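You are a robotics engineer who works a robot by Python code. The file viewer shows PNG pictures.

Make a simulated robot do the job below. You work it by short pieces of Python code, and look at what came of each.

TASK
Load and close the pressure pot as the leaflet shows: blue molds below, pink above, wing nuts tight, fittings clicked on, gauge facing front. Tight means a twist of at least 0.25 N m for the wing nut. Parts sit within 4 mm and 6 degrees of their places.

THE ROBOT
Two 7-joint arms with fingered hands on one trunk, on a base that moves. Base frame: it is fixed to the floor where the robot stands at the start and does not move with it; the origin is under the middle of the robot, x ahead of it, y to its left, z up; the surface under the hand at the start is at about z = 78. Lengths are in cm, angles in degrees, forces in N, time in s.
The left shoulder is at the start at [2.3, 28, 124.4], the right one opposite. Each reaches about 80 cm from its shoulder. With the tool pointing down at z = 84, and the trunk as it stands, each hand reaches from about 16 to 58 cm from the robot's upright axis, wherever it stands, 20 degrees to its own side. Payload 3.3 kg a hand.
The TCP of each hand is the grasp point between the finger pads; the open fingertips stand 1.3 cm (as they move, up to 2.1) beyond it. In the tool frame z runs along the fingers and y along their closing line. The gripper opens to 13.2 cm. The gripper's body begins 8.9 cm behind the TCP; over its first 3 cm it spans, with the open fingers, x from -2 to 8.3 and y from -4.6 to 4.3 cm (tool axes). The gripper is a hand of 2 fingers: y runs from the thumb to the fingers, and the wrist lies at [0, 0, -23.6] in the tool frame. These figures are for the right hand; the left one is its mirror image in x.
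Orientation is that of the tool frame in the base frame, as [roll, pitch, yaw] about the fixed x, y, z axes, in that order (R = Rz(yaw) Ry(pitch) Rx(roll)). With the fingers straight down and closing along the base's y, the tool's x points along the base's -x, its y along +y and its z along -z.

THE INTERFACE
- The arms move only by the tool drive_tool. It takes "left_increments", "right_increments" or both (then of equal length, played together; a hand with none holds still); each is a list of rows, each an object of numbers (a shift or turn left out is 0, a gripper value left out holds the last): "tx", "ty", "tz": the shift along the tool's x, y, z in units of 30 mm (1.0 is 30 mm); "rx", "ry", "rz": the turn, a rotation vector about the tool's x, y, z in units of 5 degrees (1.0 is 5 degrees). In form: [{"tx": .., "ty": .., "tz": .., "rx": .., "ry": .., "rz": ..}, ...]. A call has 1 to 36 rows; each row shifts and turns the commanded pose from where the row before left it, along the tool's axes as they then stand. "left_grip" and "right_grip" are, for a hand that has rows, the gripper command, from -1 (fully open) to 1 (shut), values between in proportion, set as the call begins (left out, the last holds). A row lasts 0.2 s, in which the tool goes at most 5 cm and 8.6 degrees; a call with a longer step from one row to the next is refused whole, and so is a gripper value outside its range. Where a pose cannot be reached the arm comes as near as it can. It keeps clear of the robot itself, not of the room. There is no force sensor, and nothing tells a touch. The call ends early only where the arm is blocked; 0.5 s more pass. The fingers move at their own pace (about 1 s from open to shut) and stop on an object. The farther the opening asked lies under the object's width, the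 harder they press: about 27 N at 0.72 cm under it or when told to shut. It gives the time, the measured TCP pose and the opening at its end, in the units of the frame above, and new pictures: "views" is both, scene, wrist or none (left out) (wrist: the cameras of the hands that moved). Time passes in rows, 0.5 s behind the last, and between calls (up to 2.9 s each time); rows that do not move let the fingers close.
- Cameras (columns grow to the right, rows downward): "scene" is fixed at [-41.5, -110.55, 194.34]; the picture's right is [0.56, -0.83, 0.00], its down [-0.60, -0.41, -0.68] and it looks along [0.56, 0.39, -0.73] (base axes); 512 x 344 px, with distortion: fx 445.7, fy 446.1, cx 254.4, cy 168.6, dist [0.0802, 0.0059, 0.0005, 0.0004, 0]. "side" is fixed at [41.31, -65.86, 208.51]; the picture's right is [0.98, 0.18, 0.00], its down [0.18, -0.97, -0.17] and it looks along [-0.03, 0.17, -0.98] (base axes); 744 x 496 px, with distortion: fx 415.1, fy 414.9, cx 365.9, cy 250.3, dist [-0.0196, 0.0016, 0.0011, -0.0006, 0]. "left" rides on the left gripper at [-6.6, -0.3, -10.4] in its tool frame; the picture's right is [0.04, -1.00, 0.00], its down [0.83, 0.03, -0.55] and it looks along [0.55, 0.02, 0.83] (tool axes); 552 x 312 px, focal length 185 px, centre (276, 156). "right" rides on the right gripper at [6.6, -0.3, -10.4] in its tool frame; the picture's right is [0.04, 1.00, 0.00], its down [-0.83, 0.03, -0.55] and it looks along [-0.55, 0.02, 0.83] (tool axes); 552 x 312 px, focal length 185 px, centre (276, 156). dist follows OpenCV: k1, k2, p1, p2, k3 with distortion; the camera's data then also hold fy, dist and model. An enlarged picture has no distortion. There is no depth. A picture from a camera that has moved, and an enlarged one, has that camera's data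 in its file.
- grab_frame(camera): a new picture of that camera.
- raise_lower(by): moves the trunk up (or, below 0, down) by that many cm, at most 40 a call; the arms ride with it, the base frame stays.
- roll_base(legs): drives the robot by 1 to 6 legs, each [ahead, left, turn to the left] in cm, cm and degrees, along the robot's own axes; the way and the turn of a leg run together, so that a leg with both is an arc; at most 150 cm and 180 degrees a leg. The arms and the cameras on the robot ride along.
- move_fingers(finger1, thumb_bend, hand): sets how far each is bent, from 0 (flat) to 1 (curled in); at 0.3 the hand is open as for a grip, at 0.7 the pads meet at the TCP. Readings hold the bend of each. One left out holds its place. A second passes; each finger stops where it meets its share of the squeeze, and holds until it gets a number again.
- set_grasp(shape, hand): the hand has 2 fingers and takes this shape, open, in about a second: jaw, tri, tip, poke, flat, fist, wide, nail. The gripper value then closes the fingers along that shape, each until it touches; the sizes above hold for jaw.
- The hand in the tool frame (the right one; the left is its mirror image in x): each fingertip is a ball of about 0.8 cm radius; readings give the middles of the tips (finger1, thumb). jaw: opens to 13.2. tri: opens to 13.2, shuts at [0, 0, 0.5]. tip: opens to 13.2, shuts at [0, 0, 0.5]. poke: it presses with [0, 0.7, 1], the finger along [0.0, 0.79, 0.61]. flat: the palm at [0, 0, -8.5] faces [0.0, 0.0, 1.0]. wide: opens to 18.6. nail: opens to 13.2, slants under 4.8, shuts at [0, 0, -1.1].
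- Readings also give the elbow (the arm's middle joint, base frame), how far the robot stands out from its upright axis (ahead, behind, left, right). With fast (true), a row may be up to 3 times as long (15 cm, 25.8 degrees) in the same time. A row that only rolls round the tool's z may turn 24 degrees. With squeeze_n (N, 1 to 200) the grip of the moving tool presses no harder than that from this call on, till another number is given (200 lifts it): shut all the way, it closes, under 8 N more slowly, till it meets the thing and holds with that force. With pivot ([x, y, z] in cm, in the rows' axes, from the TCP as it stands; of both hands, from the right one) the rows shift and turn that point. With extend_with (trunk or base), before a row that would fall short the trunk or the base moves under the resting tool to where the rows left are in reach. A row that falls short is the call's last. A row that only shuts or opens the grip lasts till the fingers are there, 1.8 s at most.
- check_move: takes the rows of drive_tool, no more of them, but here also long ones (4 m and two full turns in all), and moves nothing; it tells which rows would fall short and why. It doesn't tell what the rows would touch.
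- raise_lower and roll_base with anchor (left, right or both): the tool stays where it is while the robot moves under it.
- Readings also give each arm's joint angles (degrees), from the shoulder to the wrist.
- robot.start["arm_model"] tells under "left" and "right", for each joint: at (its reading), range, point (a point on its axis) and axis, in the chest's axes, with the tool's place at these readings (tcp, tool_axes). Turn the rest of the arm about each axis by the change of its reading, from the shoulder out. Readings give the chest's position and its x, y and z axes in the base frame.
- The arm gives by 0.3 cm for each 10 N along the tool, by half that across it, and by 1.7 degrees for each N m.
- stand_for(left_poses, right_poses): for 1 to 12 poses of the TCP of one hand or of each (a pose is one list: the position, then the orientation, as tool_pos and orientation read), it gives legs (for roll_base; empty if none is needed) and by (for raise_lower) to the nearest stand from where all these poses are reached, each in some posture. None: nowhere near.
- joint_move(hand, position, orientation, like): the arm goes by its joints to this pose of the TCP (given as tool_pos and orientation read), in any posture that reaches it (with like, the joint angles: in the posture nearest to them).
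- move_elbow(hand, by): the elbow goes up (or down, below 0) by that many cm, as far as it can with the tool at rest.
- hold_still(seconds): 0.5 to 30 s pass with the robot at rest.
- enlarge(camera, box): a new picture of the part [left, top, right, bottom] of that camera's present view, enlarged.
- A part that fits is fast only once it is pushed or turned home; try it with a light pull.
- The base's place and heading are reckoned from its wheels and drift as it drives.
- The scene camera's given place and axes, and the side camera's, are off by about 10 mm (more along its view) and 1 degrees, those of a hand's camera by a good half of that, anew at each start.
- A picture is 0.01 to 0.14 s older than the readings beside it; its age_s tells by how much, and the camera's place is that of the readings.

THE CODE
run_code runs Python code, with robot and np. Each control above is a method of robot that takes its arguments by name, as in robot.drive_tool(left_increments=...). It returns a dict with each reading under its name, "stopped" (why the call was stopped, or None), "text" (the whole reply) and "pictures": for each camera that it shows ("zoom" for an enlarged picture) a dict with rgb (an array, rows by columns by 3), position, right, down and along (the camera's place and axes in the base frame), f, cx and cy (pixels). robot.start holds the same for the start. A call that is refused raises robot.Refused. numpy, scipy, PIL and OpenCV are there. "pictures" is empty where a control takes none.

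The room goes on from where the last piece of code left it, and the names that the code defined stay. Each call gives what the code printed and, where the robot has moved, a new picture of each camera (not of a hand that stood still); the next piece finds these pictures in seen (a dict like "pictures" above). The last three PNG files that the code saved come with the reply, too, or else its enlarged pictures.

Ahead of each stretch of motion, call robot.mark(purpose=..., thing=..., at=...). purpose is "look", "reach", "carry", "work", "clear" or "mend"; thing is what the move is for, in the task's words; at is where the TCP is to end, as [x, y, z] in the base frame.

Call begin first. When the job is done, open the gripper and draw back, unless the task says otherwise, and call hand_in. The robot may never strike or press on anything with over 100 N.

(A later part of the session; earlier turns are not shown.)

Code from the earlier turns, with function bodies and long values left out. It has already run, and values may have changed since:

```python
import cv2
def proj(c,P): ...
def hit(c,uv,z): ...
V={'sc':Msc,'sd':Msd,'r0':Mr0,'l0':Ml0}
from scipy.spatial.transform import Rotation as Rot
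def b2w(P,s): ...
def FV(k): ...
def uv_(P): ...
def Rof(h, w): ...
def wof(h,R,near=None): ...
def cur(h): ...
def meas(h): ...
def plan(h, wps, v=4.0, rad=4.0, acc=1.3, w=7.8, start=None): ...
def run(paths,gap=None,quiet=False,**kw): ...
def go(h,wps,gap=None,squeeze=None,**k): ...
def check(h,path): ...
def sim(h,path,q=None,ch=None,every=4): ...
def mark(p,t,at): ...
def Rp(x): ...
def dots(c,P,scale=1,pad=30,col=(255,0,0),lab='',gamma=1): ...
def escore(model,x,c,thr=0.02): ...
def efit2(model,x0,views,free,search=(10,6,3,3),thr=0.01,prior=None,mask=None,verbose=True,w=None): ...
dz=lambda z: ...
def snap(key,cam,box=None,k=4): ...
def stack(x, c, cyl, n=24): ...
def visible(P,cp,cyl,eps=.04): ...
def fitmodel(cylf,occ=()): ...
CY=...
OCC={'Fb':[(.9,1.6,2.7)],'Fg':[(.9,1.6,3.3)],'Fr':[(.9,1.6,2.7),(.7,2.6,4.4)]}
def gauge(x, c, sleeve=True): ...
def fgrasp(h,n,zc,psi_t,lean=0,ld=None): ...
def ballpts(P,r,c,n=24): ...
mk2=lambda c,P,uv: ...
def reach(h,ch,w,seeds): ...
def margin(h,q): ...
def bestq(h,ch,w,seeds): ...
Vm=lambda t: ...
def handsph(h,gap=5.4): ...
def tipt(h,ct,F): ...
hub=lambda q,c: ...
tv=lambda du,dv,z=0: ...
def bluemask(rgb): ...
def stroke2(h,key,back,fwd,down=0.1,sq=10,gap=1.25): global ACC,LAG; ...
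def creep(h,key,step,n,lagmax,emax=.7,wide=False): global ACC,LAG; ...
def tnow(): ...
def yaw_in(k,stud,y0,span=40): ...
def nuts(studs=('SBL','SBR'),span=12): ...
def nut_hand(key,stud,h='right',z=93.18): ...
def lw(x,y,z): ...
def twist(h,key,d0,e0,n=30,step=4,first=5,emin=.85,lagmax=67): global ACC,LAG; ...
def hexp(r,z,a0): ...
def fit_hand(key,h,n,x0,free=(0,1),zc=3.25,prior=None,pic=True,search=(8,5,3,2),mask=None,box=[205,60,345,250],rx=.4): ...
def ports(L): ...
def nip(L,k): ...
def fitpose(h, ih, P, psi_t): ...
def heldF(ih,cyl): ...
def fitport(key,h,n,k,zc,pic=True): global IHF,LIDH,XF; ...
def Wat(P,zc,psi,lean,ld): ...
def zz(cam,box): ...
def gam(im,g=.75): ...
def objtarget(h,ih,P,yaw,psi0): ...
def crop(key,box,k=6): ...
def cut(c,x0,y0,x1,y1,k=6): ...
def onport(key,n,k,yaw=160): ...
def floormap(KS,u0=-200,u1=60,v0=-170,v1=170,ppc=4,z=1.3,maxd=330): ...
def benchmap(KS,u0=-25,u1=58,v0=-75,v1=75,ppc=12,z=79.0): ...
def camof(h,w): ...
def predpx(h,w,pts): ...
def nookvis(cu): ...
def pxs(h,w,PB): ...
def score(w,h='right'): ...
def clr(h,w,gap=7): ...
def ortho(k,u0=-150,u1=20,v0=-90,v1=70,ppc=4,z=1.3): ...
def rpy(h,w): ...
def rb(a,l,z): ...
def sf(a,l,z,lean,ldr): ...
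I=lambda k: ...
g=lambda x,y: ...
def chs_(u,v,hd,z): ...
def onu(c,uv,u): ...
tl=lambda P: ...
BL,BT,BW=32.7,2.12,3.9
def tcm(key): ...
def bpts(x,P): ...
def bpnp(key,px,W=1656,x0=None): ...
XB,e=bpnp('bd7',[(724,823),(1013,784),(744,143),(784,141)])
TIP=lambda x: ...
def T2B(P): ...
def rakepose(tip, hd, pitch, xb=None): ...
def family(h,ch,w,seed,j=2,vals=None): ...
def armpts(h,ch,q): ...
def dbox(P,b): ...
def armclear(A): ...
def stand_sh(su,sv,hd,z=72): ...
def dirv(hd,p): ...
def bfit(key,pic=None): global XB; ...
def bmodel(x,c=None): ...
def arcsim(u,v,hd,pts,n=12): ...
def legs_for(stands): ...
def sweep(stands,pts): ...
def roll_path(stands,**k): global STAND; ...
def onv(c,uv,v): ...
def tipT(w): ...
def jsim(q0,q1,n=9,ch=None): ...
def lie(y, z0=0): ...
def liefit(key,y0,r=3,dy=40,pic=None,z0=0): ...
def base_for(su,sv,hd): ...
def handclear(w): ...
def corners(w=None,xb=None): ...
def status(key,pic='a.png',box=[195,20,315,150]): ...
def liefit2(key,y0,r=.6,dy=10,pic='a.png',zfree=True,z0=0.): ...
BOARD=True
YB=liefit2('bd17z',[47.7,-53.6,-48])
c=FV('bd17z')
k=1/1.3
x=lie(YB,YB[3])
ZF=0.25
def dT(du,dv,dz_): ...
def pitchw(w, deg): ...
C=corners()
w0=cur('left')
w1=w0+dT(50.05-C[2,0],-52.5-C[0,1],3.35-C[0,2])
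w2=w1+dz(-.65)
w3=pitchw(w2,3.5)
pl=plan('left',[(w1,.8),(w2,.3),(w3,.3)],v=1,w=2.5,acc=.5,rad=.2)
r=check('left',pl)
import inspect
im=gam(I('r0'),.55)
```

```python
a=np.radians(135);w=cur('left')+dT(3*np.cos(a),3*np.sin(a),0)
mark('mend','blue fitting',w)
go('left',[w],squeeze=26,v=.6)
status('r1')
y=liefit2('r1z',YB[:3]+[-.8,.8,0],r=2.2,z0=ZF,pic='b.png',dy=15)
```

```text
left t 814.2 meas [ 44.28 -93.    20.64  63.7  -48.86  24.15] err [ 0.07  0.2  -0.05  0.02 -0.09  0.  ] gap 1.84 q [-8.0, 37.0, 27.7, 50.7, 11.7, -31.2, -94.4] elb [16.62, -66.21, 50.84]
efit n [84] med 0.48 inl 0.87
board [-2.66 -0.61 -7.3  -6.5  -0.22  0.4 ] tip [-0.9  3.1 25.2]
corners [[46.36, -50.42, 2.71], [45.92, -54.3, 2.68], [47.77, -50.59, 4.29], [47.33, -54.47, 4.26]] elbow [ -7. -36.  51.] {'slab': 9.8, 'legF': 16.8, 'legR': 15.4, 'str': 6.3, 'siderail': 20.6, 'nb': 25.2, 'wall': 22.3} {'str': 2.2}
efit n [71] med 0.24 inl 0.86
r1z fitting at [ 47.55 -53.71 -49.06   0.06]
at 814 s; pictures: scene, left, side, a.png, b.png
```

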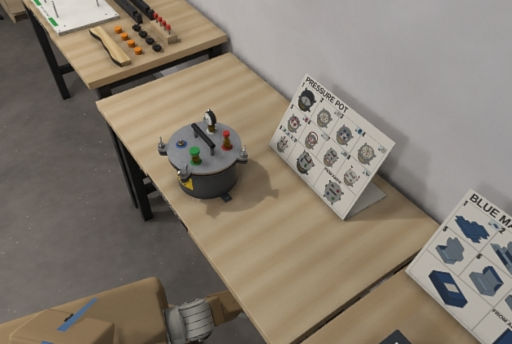

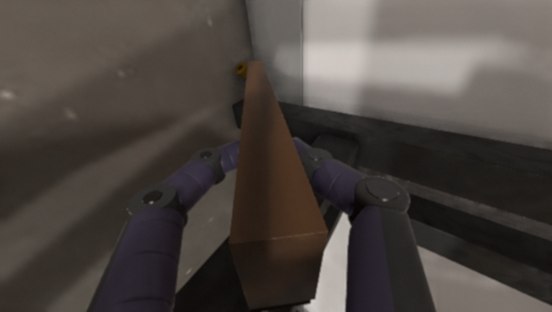

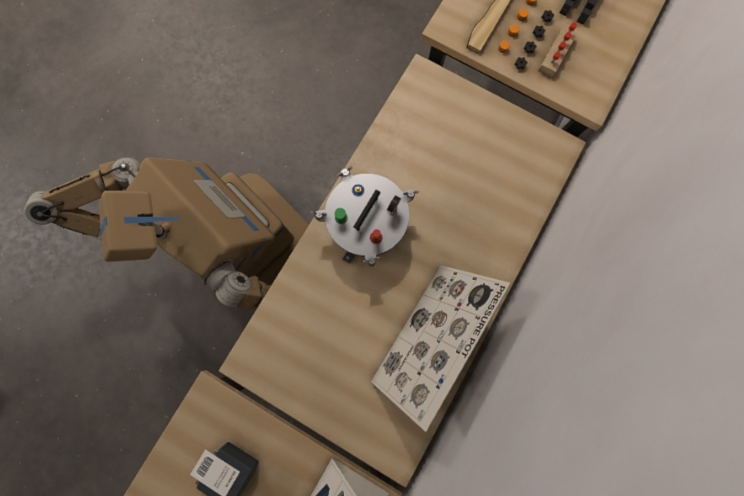

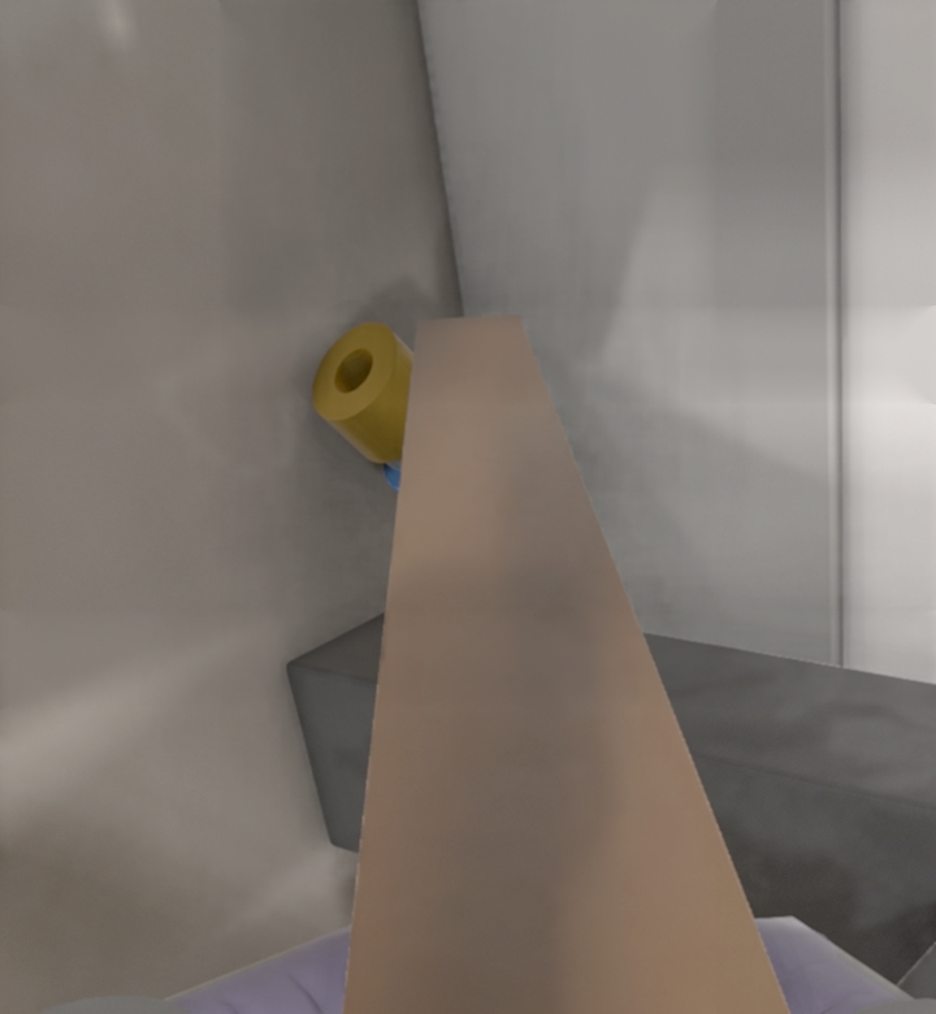

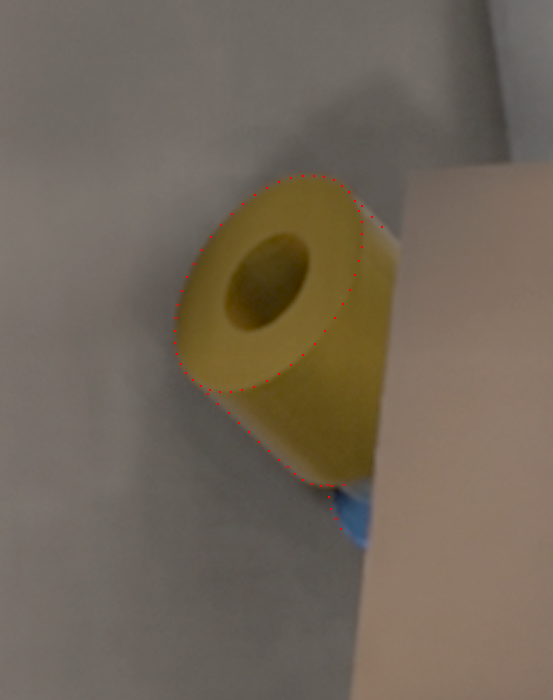

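```python
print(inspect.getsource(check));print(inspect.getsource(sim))
w0=cur('left');print(tipT(w0))
w1=w0+dT(0,.5,1.5);w2=w0+dT(2.3,2.2,1.0);w3=w0+dT(2.35,2.2,-1.9);w4=w3+dT(-4,-.5,0)
for w in(w1,w2,w3,w4): print(corners(w).round(1).tolist(),handclear(w))
p=plan('left',[w1,w2,w3],v=1.5,rad=1)
print(check('left',p))
```

```text
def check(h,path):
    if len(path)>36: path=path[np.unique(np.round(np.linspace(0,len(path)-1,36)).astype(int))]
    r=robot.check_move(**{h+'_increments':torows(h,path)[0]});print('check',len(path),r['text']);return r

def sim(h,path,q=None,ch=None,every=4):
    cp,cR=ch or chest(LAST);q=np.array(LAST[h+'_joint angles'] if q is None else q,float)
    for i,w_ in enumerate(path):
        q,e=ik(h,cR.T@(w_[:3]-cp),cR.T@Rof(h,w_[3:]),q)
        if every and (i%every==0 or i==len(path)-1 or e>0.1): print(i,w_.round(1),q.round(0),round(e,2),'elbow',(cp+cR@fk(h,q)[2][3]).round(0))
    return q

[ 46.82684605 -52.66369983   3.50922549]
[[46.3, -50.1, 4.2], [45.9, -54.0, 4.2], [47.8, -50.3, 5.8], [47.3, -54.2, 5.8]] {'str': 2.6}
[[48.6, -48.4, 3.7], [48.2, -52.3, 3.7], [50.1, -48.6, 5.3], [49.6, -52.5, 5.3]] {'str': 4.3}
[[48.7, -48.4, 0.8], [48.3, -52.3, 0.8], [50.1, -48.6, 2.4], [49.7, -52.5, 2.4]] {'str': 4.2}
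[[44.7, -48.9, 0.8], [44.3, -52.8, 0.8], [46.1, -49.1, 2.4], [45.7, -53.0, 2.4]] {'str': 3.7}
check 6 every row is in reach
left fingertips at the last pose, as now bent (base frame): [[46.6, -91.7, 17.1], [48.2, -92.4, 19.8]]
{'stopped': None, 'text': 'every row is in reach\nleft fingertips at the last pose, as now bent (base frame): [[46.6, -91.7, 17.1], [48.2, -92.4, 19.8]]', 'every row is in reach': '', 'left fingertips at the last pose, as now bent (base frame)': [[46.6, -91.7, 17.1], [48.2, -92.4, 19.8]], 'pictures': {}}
at 814 s; pictures: scene, side
```

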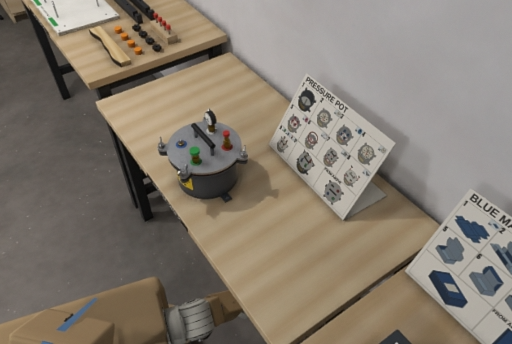

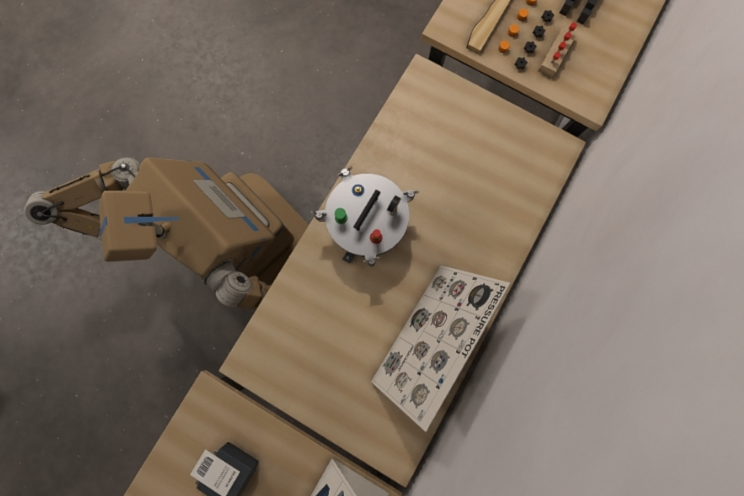

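```python
mark('mend','blue fitting',w4)
go('left',[w1,w2,w3],squeeze=26,v=1.5,rad=1)
status('r2',pic='c.png')
y=liefit2('r2z',YB[:3],r=1.,z0=ZF,pic=None,dy=10)
go('left',[w4],squeeze=26,v=.8)
status('r3')
y=liefit2('r3z',YB[:3]+[-1.5,-1.2,8],r=2.2,z0=ZF,pic='b.png',dy=25)
```

```text
left t 815.9 meas [ 47.11 -91.83  18.73  63.65 -48.7   24.25] err [-0.06  0.1  -0.06 -0.02  0.07  0.1 ] gap 1.84 q [1.4, 40.2, 23.8, 28.1, 10.4, -16.4, -93.3] elb [14.69, -70.07, 50.64]
efit n [85] med 0.41 inl 0.84
board [-2.57 -0.59 -7.36 -5.96 -0.7   0.33] tip [-1.   2.8 25.2]
corners [[48.75, -48.25, 1.01], [48.34, -52.13, 0.97], [50.15, -48.42, 2.59], [49.73, -52.3, 2.55]] elbow [ -7. -40.  50.] {'slab': 9.9, 'legF': 16.2, 'legR': 14.4, 'str': 8.7, 'siderail': 19.0, 'nb': 25.2, 'wall': 19.9} {'str': 4.3}
efit n [51] med 0.23 inl 0.92
r2z fitting at [ 47.2  -53.82 -49.3    0.12]
left t 817.7 meas [ 43.1  -91.03  18.6   63.7  -48.59  24.01] err [-0.14  0.   -0.19  0.02  0.18 -0.13] gap 1.83 q [-7.5, 33.3, 27.0, 50.4, 15.2, -29.1, -96.6] elb [15.31, -64.98, 50.07]
efit n [83] med 0.27 inl 0.86
board [-2.35 -0.73 -7.35 -7.25 -2.43 -0.36] tip [-1.8  3.4 25.1]
corners [[44.28, -48.03, 0.41], [44.0, -51.92, 0.32], [45.72, -48.17, 1.96], [45.44, -52.06, 1.87]] elbow [ -9. -35.  50.] {'slab': 10.1, 'legF': 16.8, 'legR': 17.7, 'str': 8.3, 'siderail': 21.2, 'nb': 25.2, 'wall': 24.0} {'str': 3.6}
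code40:5: RuntimeWarning: Mean of empty slice.
  return np.sqrt(np.minimum(np.sqrt(G/3),0.3)).mean()
numpy/_core/_methods.py:144: RuntimeWarning: invalid value encountered in divide
  ret = ret.dtype.type(ret / rcount)
Traceback (most recent call last):
  File "code387", line 7, in <module>
    y=liefit2('r3z',YB[:3]+[-1.5,-1.2,8],r=2.2,z0=ZF,pic='b.png',dy=25)
  File "code381", line 11, in liefit2
    mm=mkm(y0);y=efit2(mm,y0,[c],[0,1,2]+[3]*zfree,search=(4,3,2),thr=.004);print(key,'fitting at',y.round(2))
                 ~~~~~^^^^^^^^^^^^^^^^^^^^^^^^^^^^^^^^^^^^^^^^^^^^^^^^^^^^^
  File "code111", line 25, in efit2
    s_=least_squares(res,x[free],loss='cauchy',f_scale=max(0.7,sr/5));x[free]=s_.x
  File "code111", line 24, in res
    return np.concatenate(r)
           ~~~~~~~~~~~~~~^^^
ValueError: need at least one array to concatenate
at 818 s; pictures: scene, left, side, c.png, a.png
```

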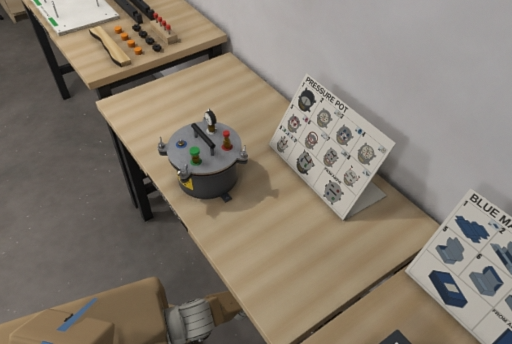

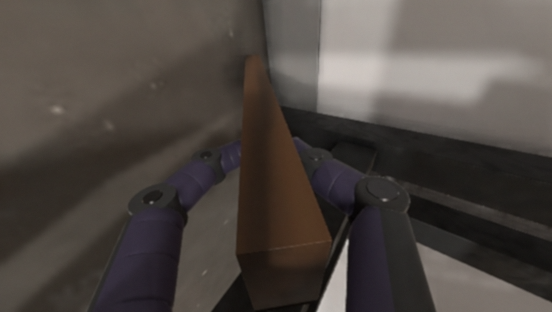

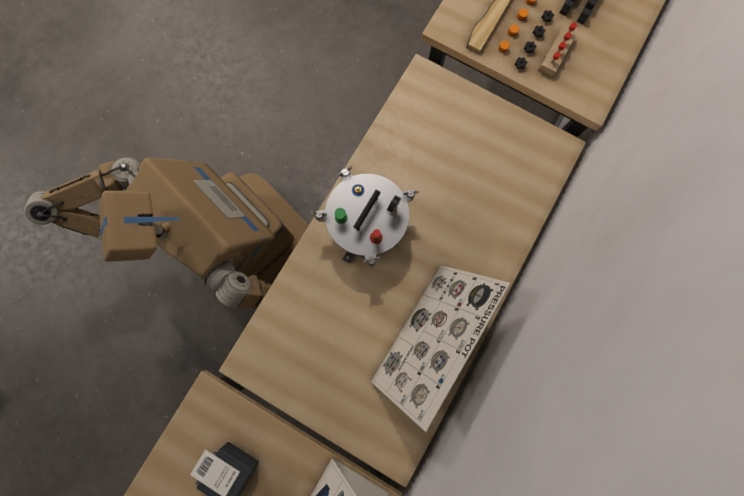

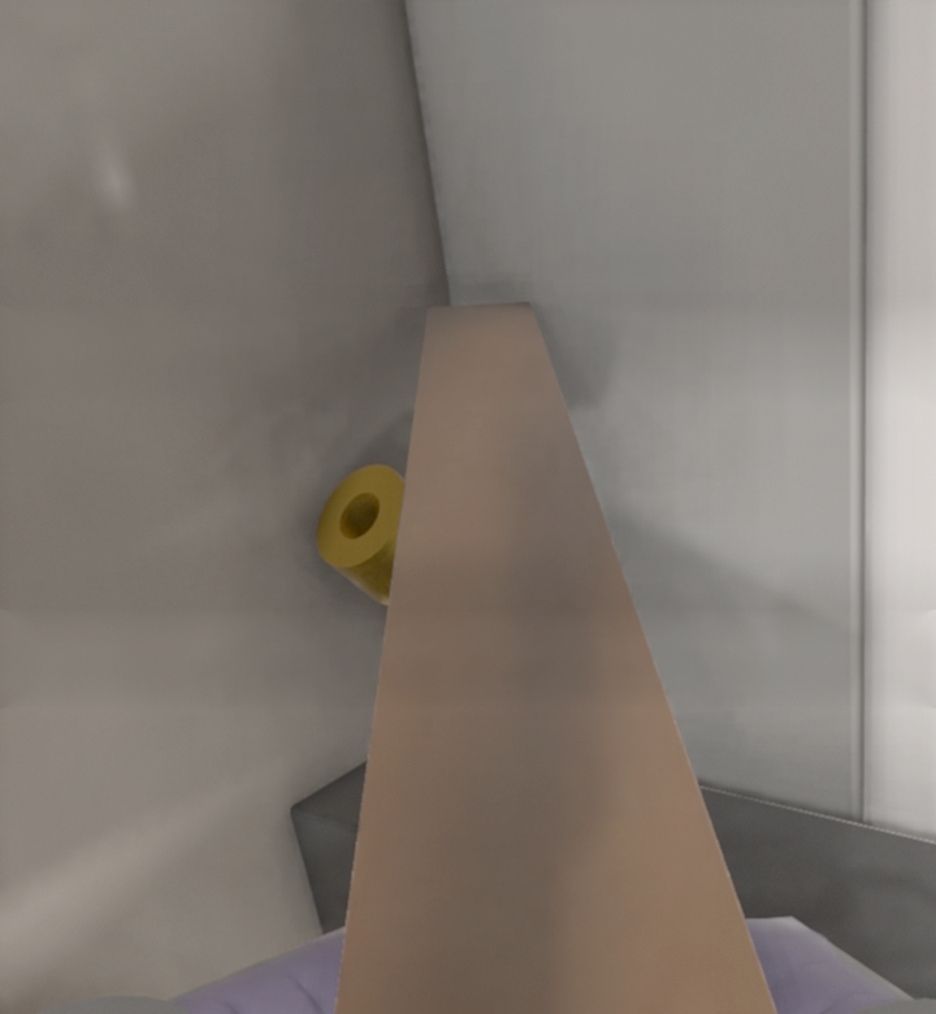

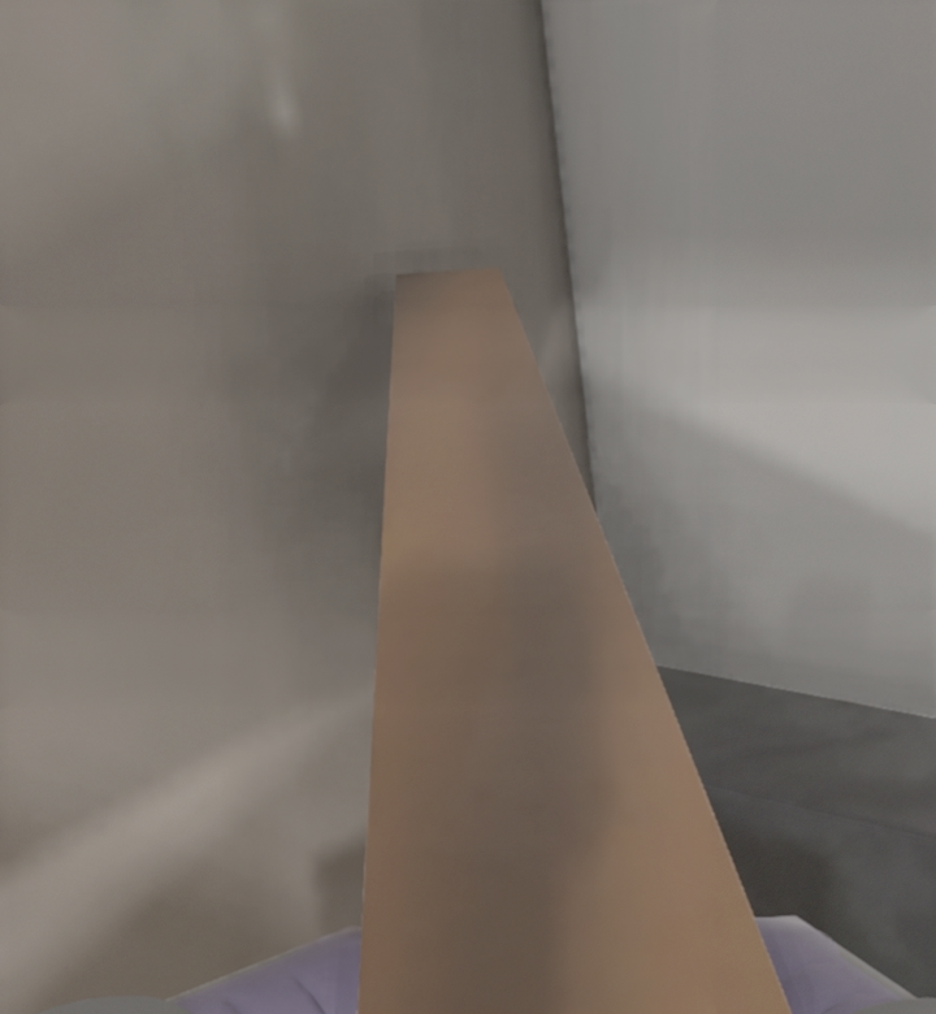

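```python
snap('r3r','right',None,3.5);gam(I('r3r'),.55).save('a.png')
c=FV('r3r');print(uv_(c['position']) if 'position' in c else c.keys())
```

```text
[-96.72176449 -52.18433479  50.37202351]
at 818 s; pictures: a.png
```

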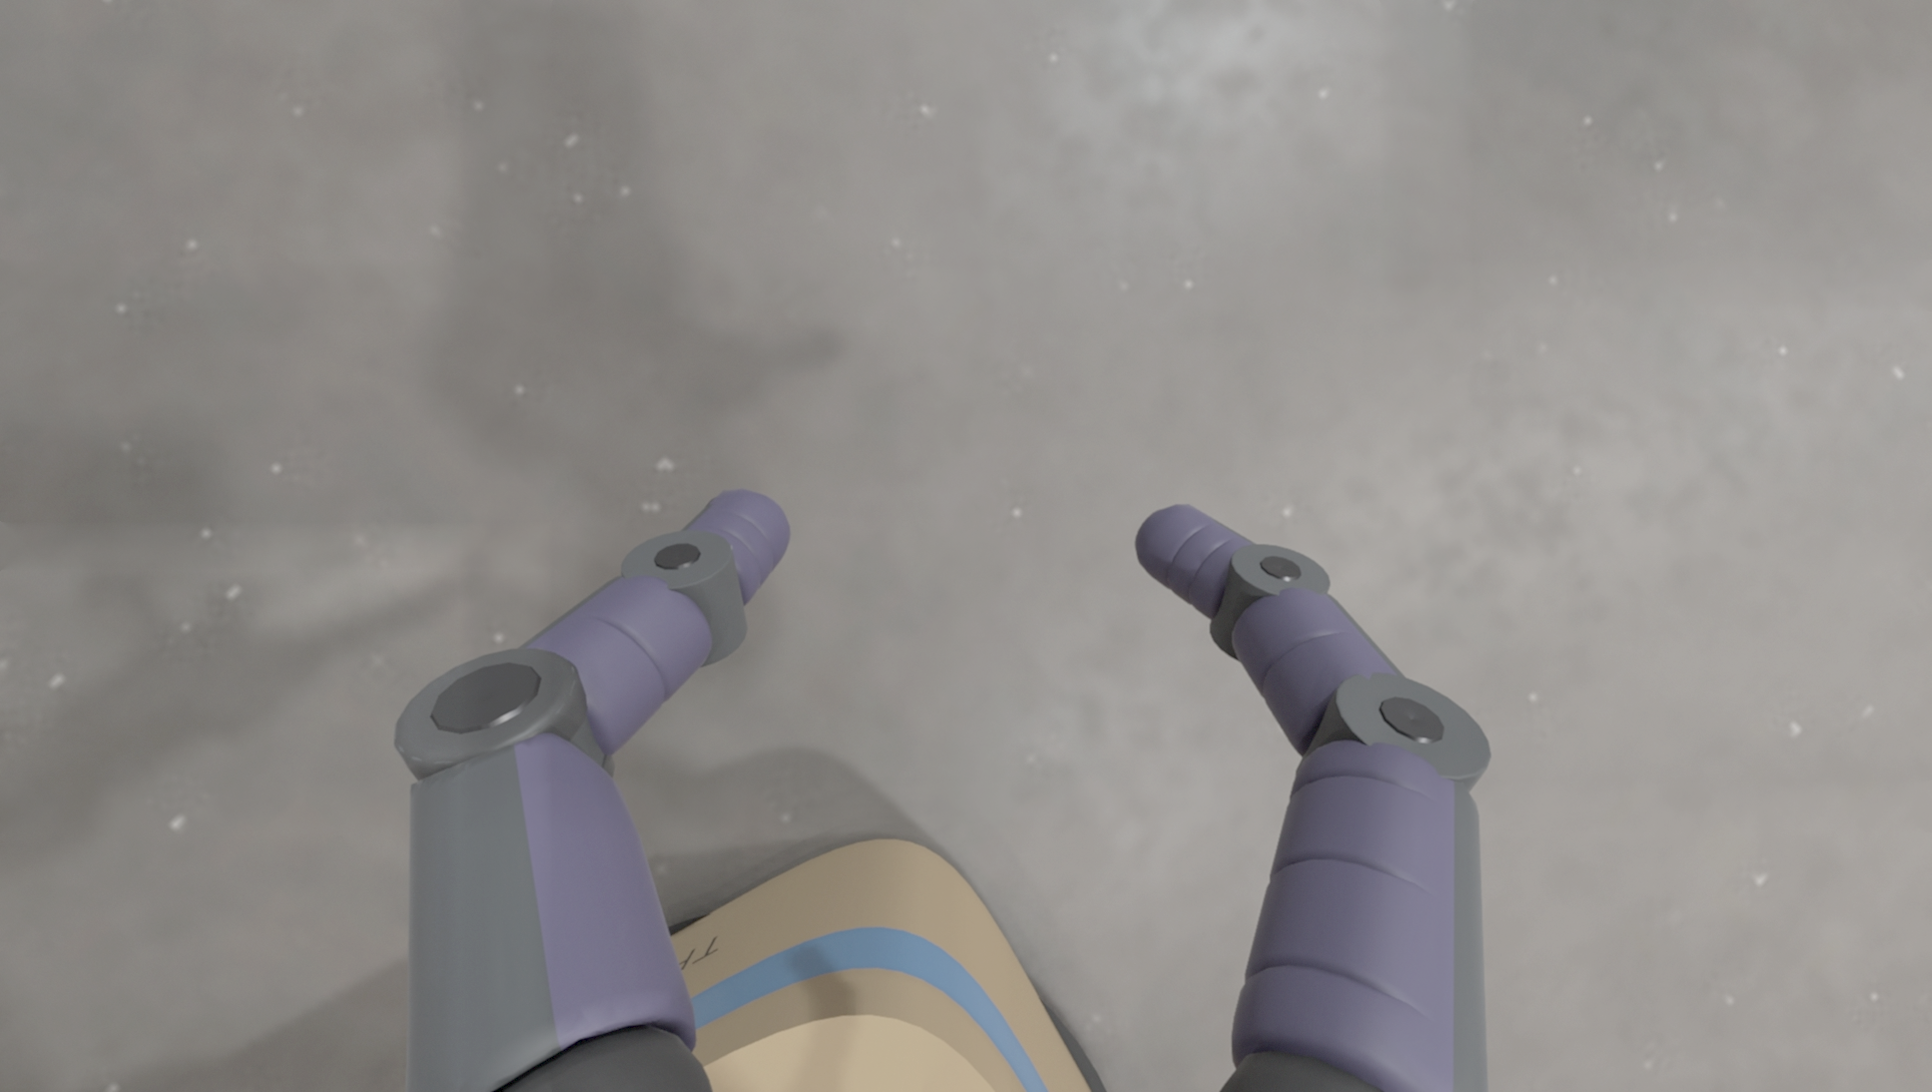

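```python
w0=cur('left');w1=w0+dT(.8,0,4);w2=w0+dT(3.3,-2.5,4.6)
print(corners(w2).round(1).tolist(),handclear(w2))
mark('mend','blue fitting',w2)
go('left',[w1,w2],squeeze=26,v=2,rad=1.5)
status('r4',box=[195,30,315,160])
```

```text
[[47.8, -50.5, 5.3], [47.5, -54.4, 5.2], [49.2, -50.6, 6.8], [48.9, -54.5, 6.7]] {'str': 1.5}
left t 819.3 meas [ 45.4  -94.55  23.24  63.7  -48.59  24.01] err [-0.09 -0.04 -0.15  0.02  0.18 -0.13] gap 1.83 q [-10.7, 38.9, 33.3, 54.2, 7.1, -33.7, -95.1] elb [17.51, -66.08, 52.6]
efit n [83] med 0.27 inl 0.9
board [-2.42 -0.7  -7.33 -7.54 -1.33 -0.48] tip [-1.2  3.6 25.1]
corners [[47.49, -51.1, 4.88], [47.15, -54.98, 4.85], [48.94, -51.24, 6.42], [48.6, -55.12, 6.39]] elbow [ -6. -35.  52.] {'slab': 9.5, 'legF': 17.5, 'legR': 13.6, 'str': 5.2, 'siderail': 20.5, 'nb': 25.2, 'wall': 20.7} {'str': 1.4}
at 819 s; pictures: scene, left, side, a.png
```

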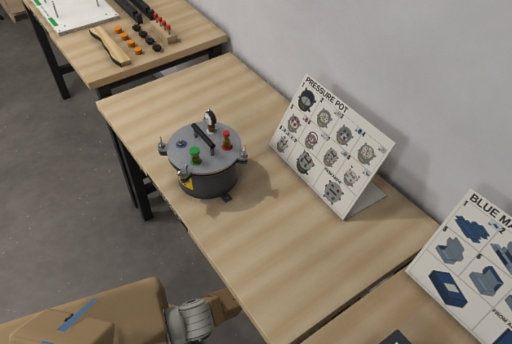

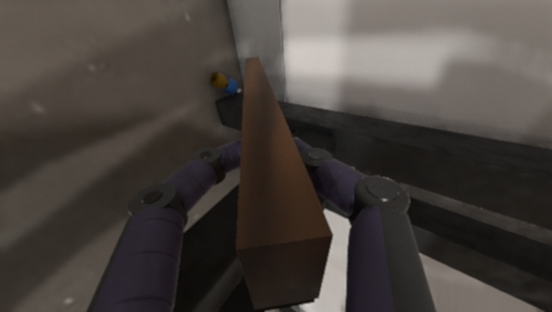

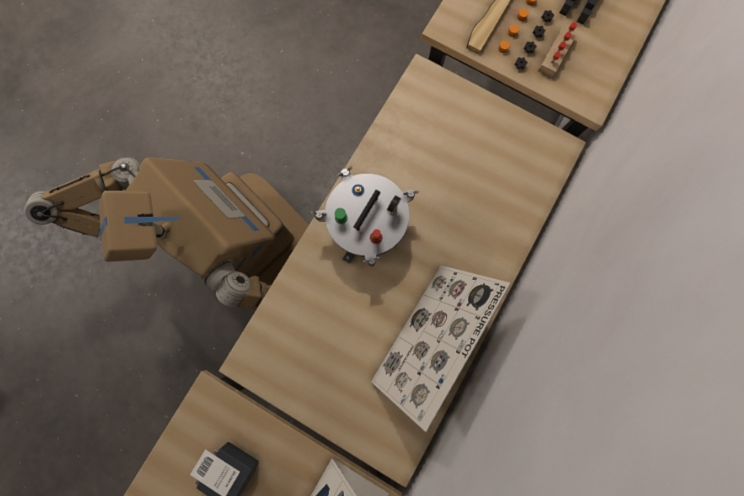

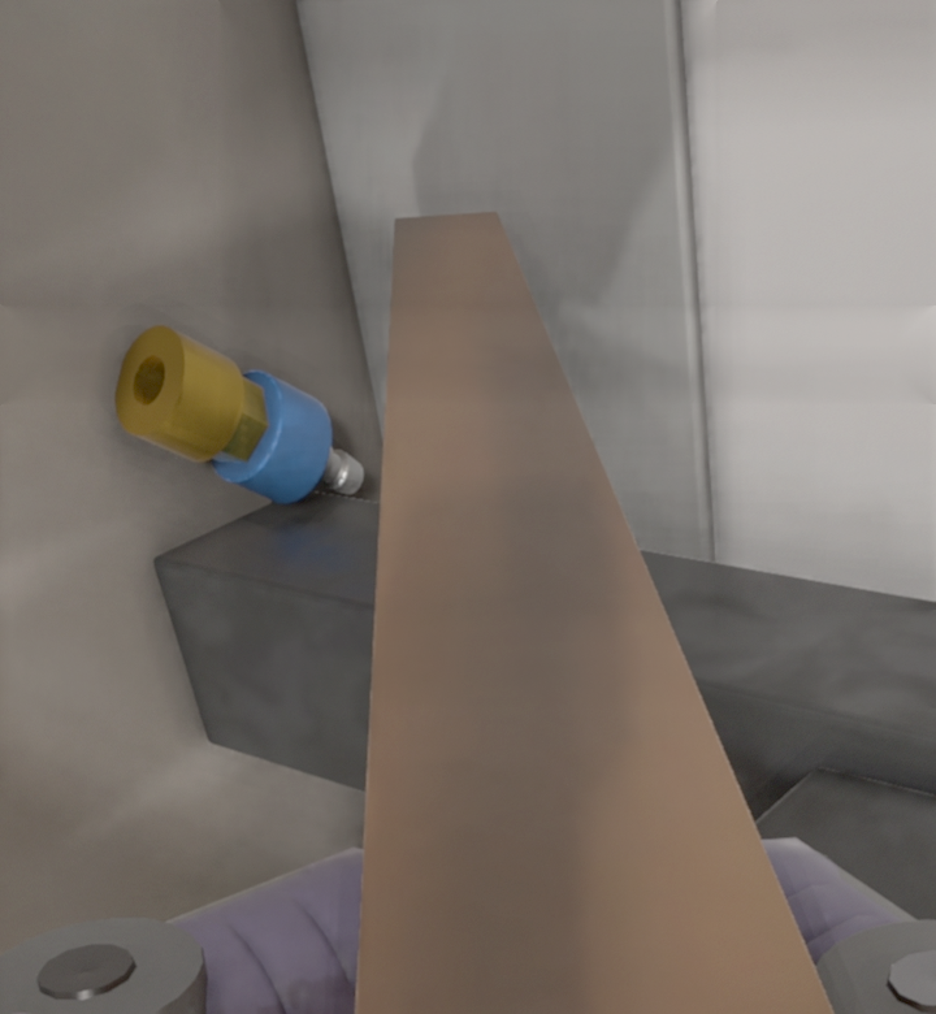

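```python
c=FV('r4z');s=I('r4z').width/936
A=uv_(hit(c,np.array([150,380])*s,1.45));B=uv_(hit(c,np.array([350,475])*s,1.55));print(A,B)
d=(B-A)[:2];ang=np.degrees(np.arctan2(d[1],d[0]));C=A[:2]+d/np.linalg.norm(d)*3;print(C,ang)
YB=liefit2('r4z',np.r_[C,ang],r=.6,z0=ZF,pic='b.png',dy=15)
for p in[(156,558),(275,503),(209,741)]: print(uv_(hit(c,np.array(p)*s,YB[3])).round(2))
```

```text
[ 42.87252178 -53.32115124   1.45      ] [ 47.7585149  -57.02840216   1.55      ]
[ 45.26244592 -55.13450796] -37.18943583827069
efit n [202] med 0.44 inl 0.8
r4z fitting at [ 45.3  -55.18 -37.3    0.19]
[ 42.49 -57.34   0.19]
[ 46.32 -57.4    0.19]
[ 42.34 -62.14   0.19]
at 819 s; pictures: b.png
```

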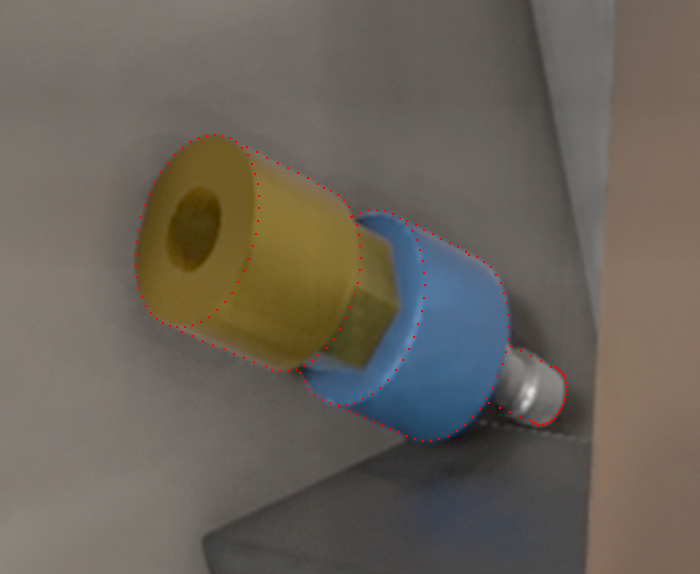

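```python
w0=meas('left');w1=w0+dT(1.0,-1.2,-.6);w2=w0+dT(1.0,-1.2,-3.8);a=np.radians(141);w3=w2+dT(6*np.cos(a),6*np.sin(a),0)
print(corners(w2).round(1).tolist(),handclear(w2))
r=check('left',plan('left',[w1,w2],v=1.2,rad=.5));assert 'every row' in r['text']
mark('mend','blue fitting',w3)
go('left',[w1,w2],squeeze=26,v=1.2,rad=.5)
status('r5',pic='c.png',box=[195,30,315,160])
```

```text
[[48.5, -52.3, 1.1], [48.2, -56.2, 1.0], [49.9, -52.4, 2.6], [49.6, -56.3, 2.6]] {'str': -0.1}
check 5 every row is in reach
left fingertips at the last pose, as now bent (base frame): [[45.4, -95.8, 17.7], [47.0, -96.6, 20.3]]
left t 820.7 meas [ 45.92 -96.12  19.34  63.75 -48.65  24.12] err [-0.01 -0.1  -0.1   0.05 -0.06  0.11] gap 1.83 q [10.7, 43.5, 20.9, 21.5, 9.3, -16.9, -96.3] elb [13.56, -73.49, 50.73]
efit n [86] med 0.47 inl 0.74
board [-2.56 -0.66 -7.24 -6.84 -0.27 -0.16] tip [-0.8  3.2 25.2]
corners [[48.83, -52.91, 1.2], [48.42, -56.79, 1.21], [50.25, -53.06, 2.76], [49.84, -56.94, 2.77]] elbow [ -7. -44.  51.] {'slab': 9.8, 'legF': 12.3, 'legR': 12.0, 'str': 4.2, 'siderail': 17.0, 'nb': 25.0, 'wall': 19.5} {'str': -0.2}
at 821 s; pictures: scene, left, side, c.png
```

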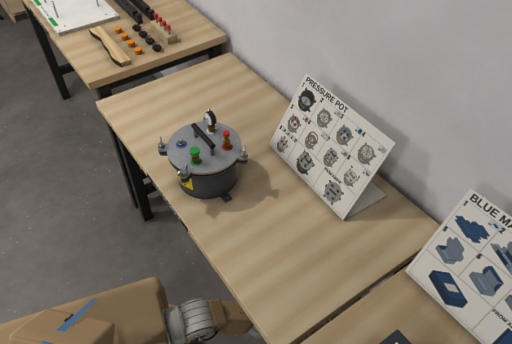

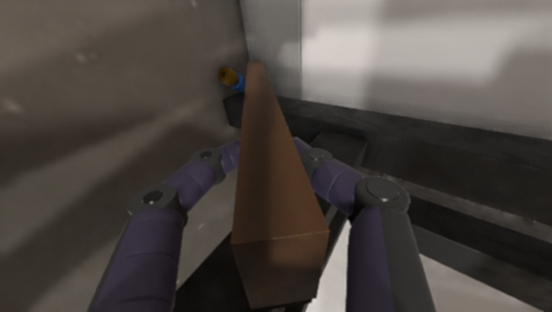

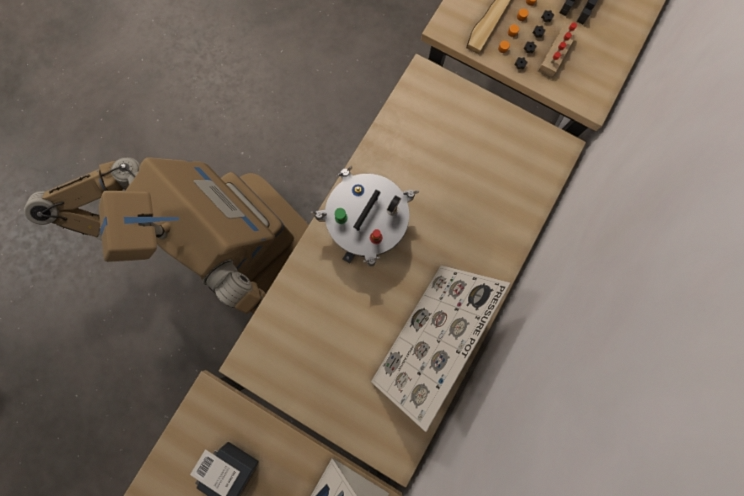

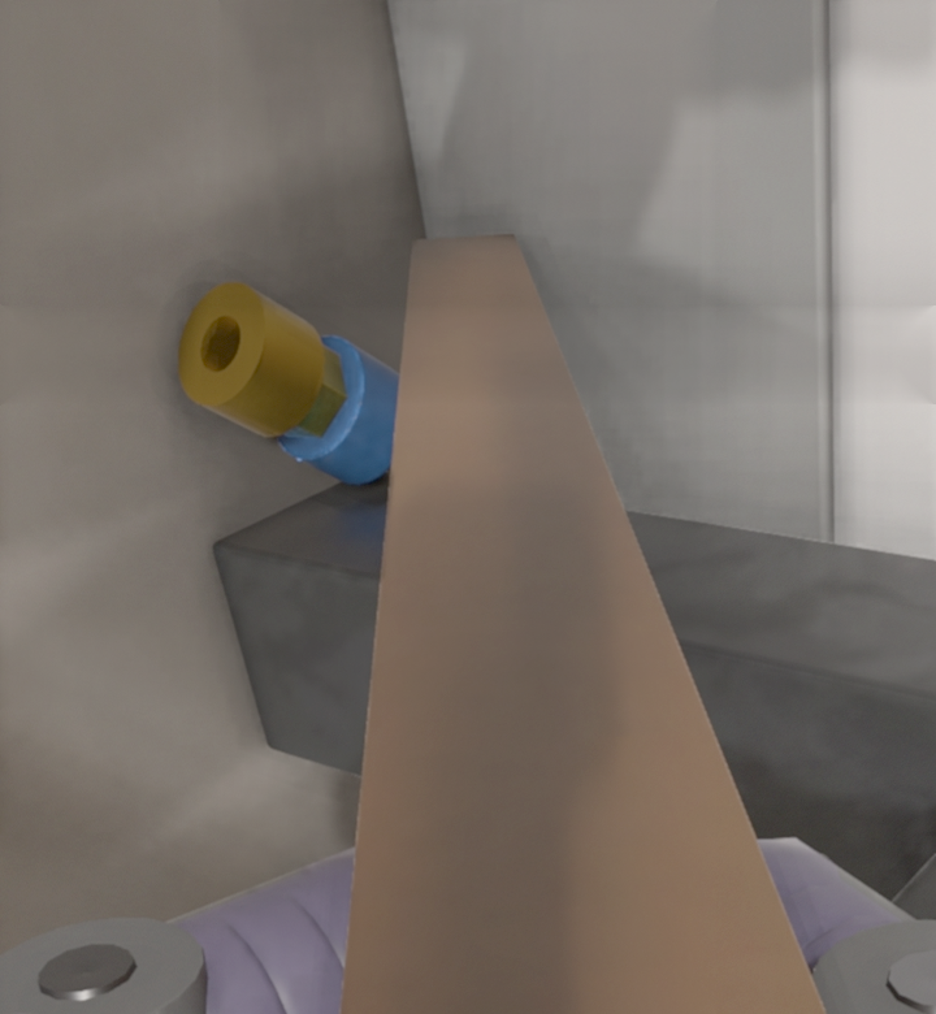

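```python
a=np.radians(141);w3=cur('left')+dT(4*np.cos(a),4*np.sin(a),-.5)
go('left',[w3],squeeze=26,v=.6)
status('r6',box=[195,30,315,160])
try: YB=liefit2('r6z',YB[:3]+[-2.4,1.9,0],r=1.6,z0=ZF,pic='b.png',dy=20)
except Exception as e: print(e)
```

```text
left t 822.4 meas [ 43.72 -92.53  18.88  63.6  -48.73  24.19] err [-0.15  0.06 -0.06 -0.1  -0.14  0.17] gap 1.71 q [-4.5, 36.3, 25.2, 45.1, 13.4, -27.6, -94.8] elb [15.48, -66.82, 50.29]
efit n [85] med 0.32 inl 0.85
board [-3.16 -0.21 -7.08 -3.24  3.98  0.03] tip [ 1.1  1.6 25.4]
corners [[46.56, -52.23, 1.88], [45.91, -56.07, 2.04], [47.88, -52.38, 3.53], [47.23, -56.22, 3.7]] elbow [ -8. -37.  50.] {'slab': 9.9, 'legF': 16.3, 'legR': 15.9, 'str': 6.9, 'siderail': 20.3, 'nb': 25.1, 'wall': 22.7} {'str': 2.5}
efit n [101] med 0.5 inl 0.84
r6z fitting at [ 44.25 -55.41 -27.78  -0.2 ]
at 822 s; pictures: scene, left, side, a.png, b.png
```

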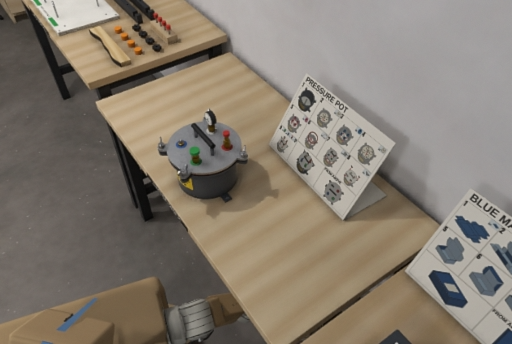

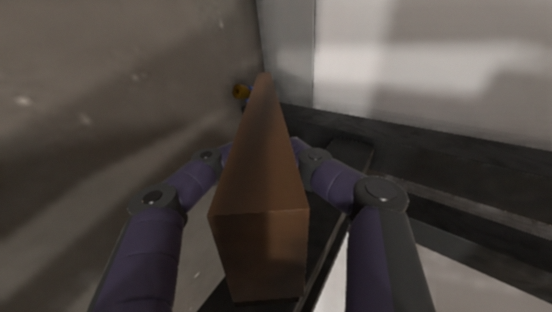

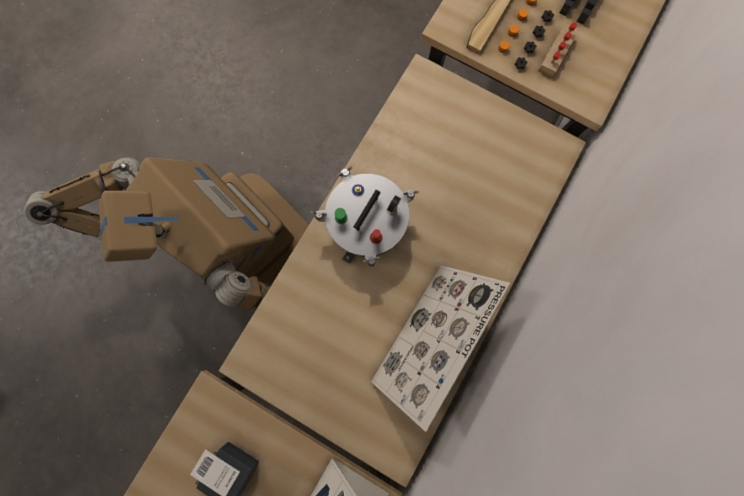

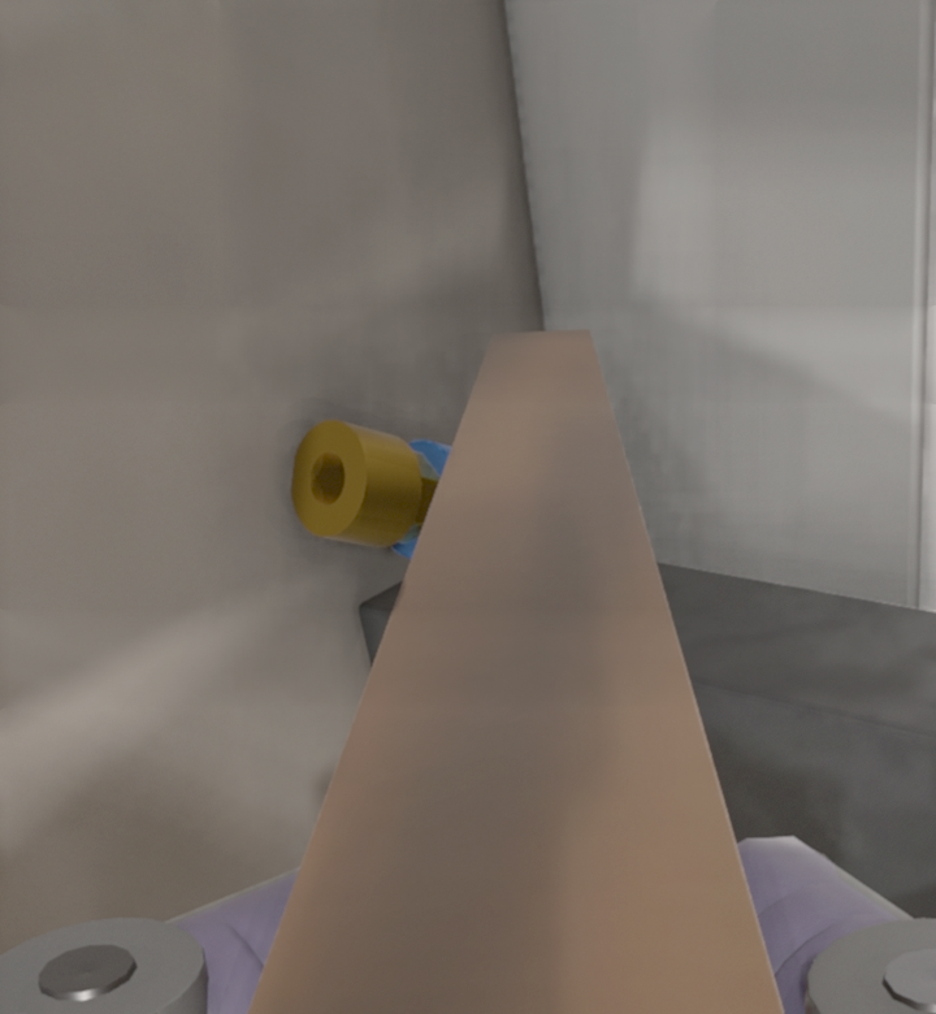

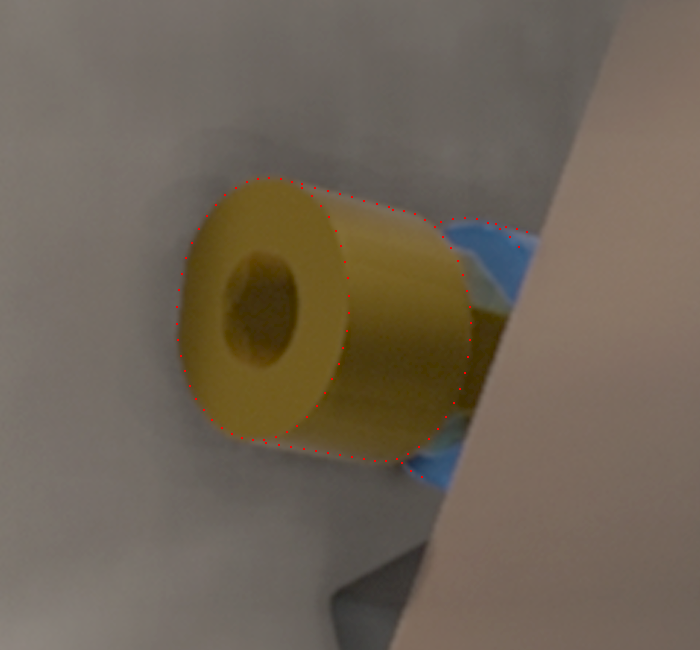

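```python
a=np.radians(163);w3=cur('left')+dT(5*np.cos(a),5*np.sin(a),0)
mark('mend','blue fitting',w3)
go('left',[w3],squeeze=26,v=.8)
status('r7',box=[195,30,315,160])
try: YB=liefit2('r7z',YB[:3]+[-3.5,1.,0],r=2,z0=ZF,pic='b.png',dy=25)
except Exception as e: print(e)
```

```text
left t 824.2 meas [ 39.8  -89.59  18.94  63.6  -48.73  24.19] err [-0.07 -0.01  0.   -0.1  -0.14  0.17] gap 1.71 q [-12.3, 29.0, 25.4, 63.2, 20.9, -36.0, -98.7] elb [15.12, -62.0, 49.64]
efit n [86] med 0.24 inl 0.83
board [-3.08 -0.13 -7.11 -2.86  3.18 -0.2 ] tip [ 0.7  1.5 25.4]
corners [[42.0, -50.45, 2.05], [41.4, -54.3, 2.19], [43.31, -50.59, 3.71], [42.71, -54.45, 3.85]] elbow [-10. -32.  50.] {'slab': 10.1, 'legF': 15.0, 'legR': 20.9, 'str': 8.3, 'siderail': 22.0, 'nb': 25.1, 'wall': 27.5} {'str': 3.9}
efit n [46] med 0.37 inl 0.85
r7z fitting at [ 40.38 -53.93 -20.85   0.83]
at 824 s; pictures: scene, left, side, a.png, b.png
```

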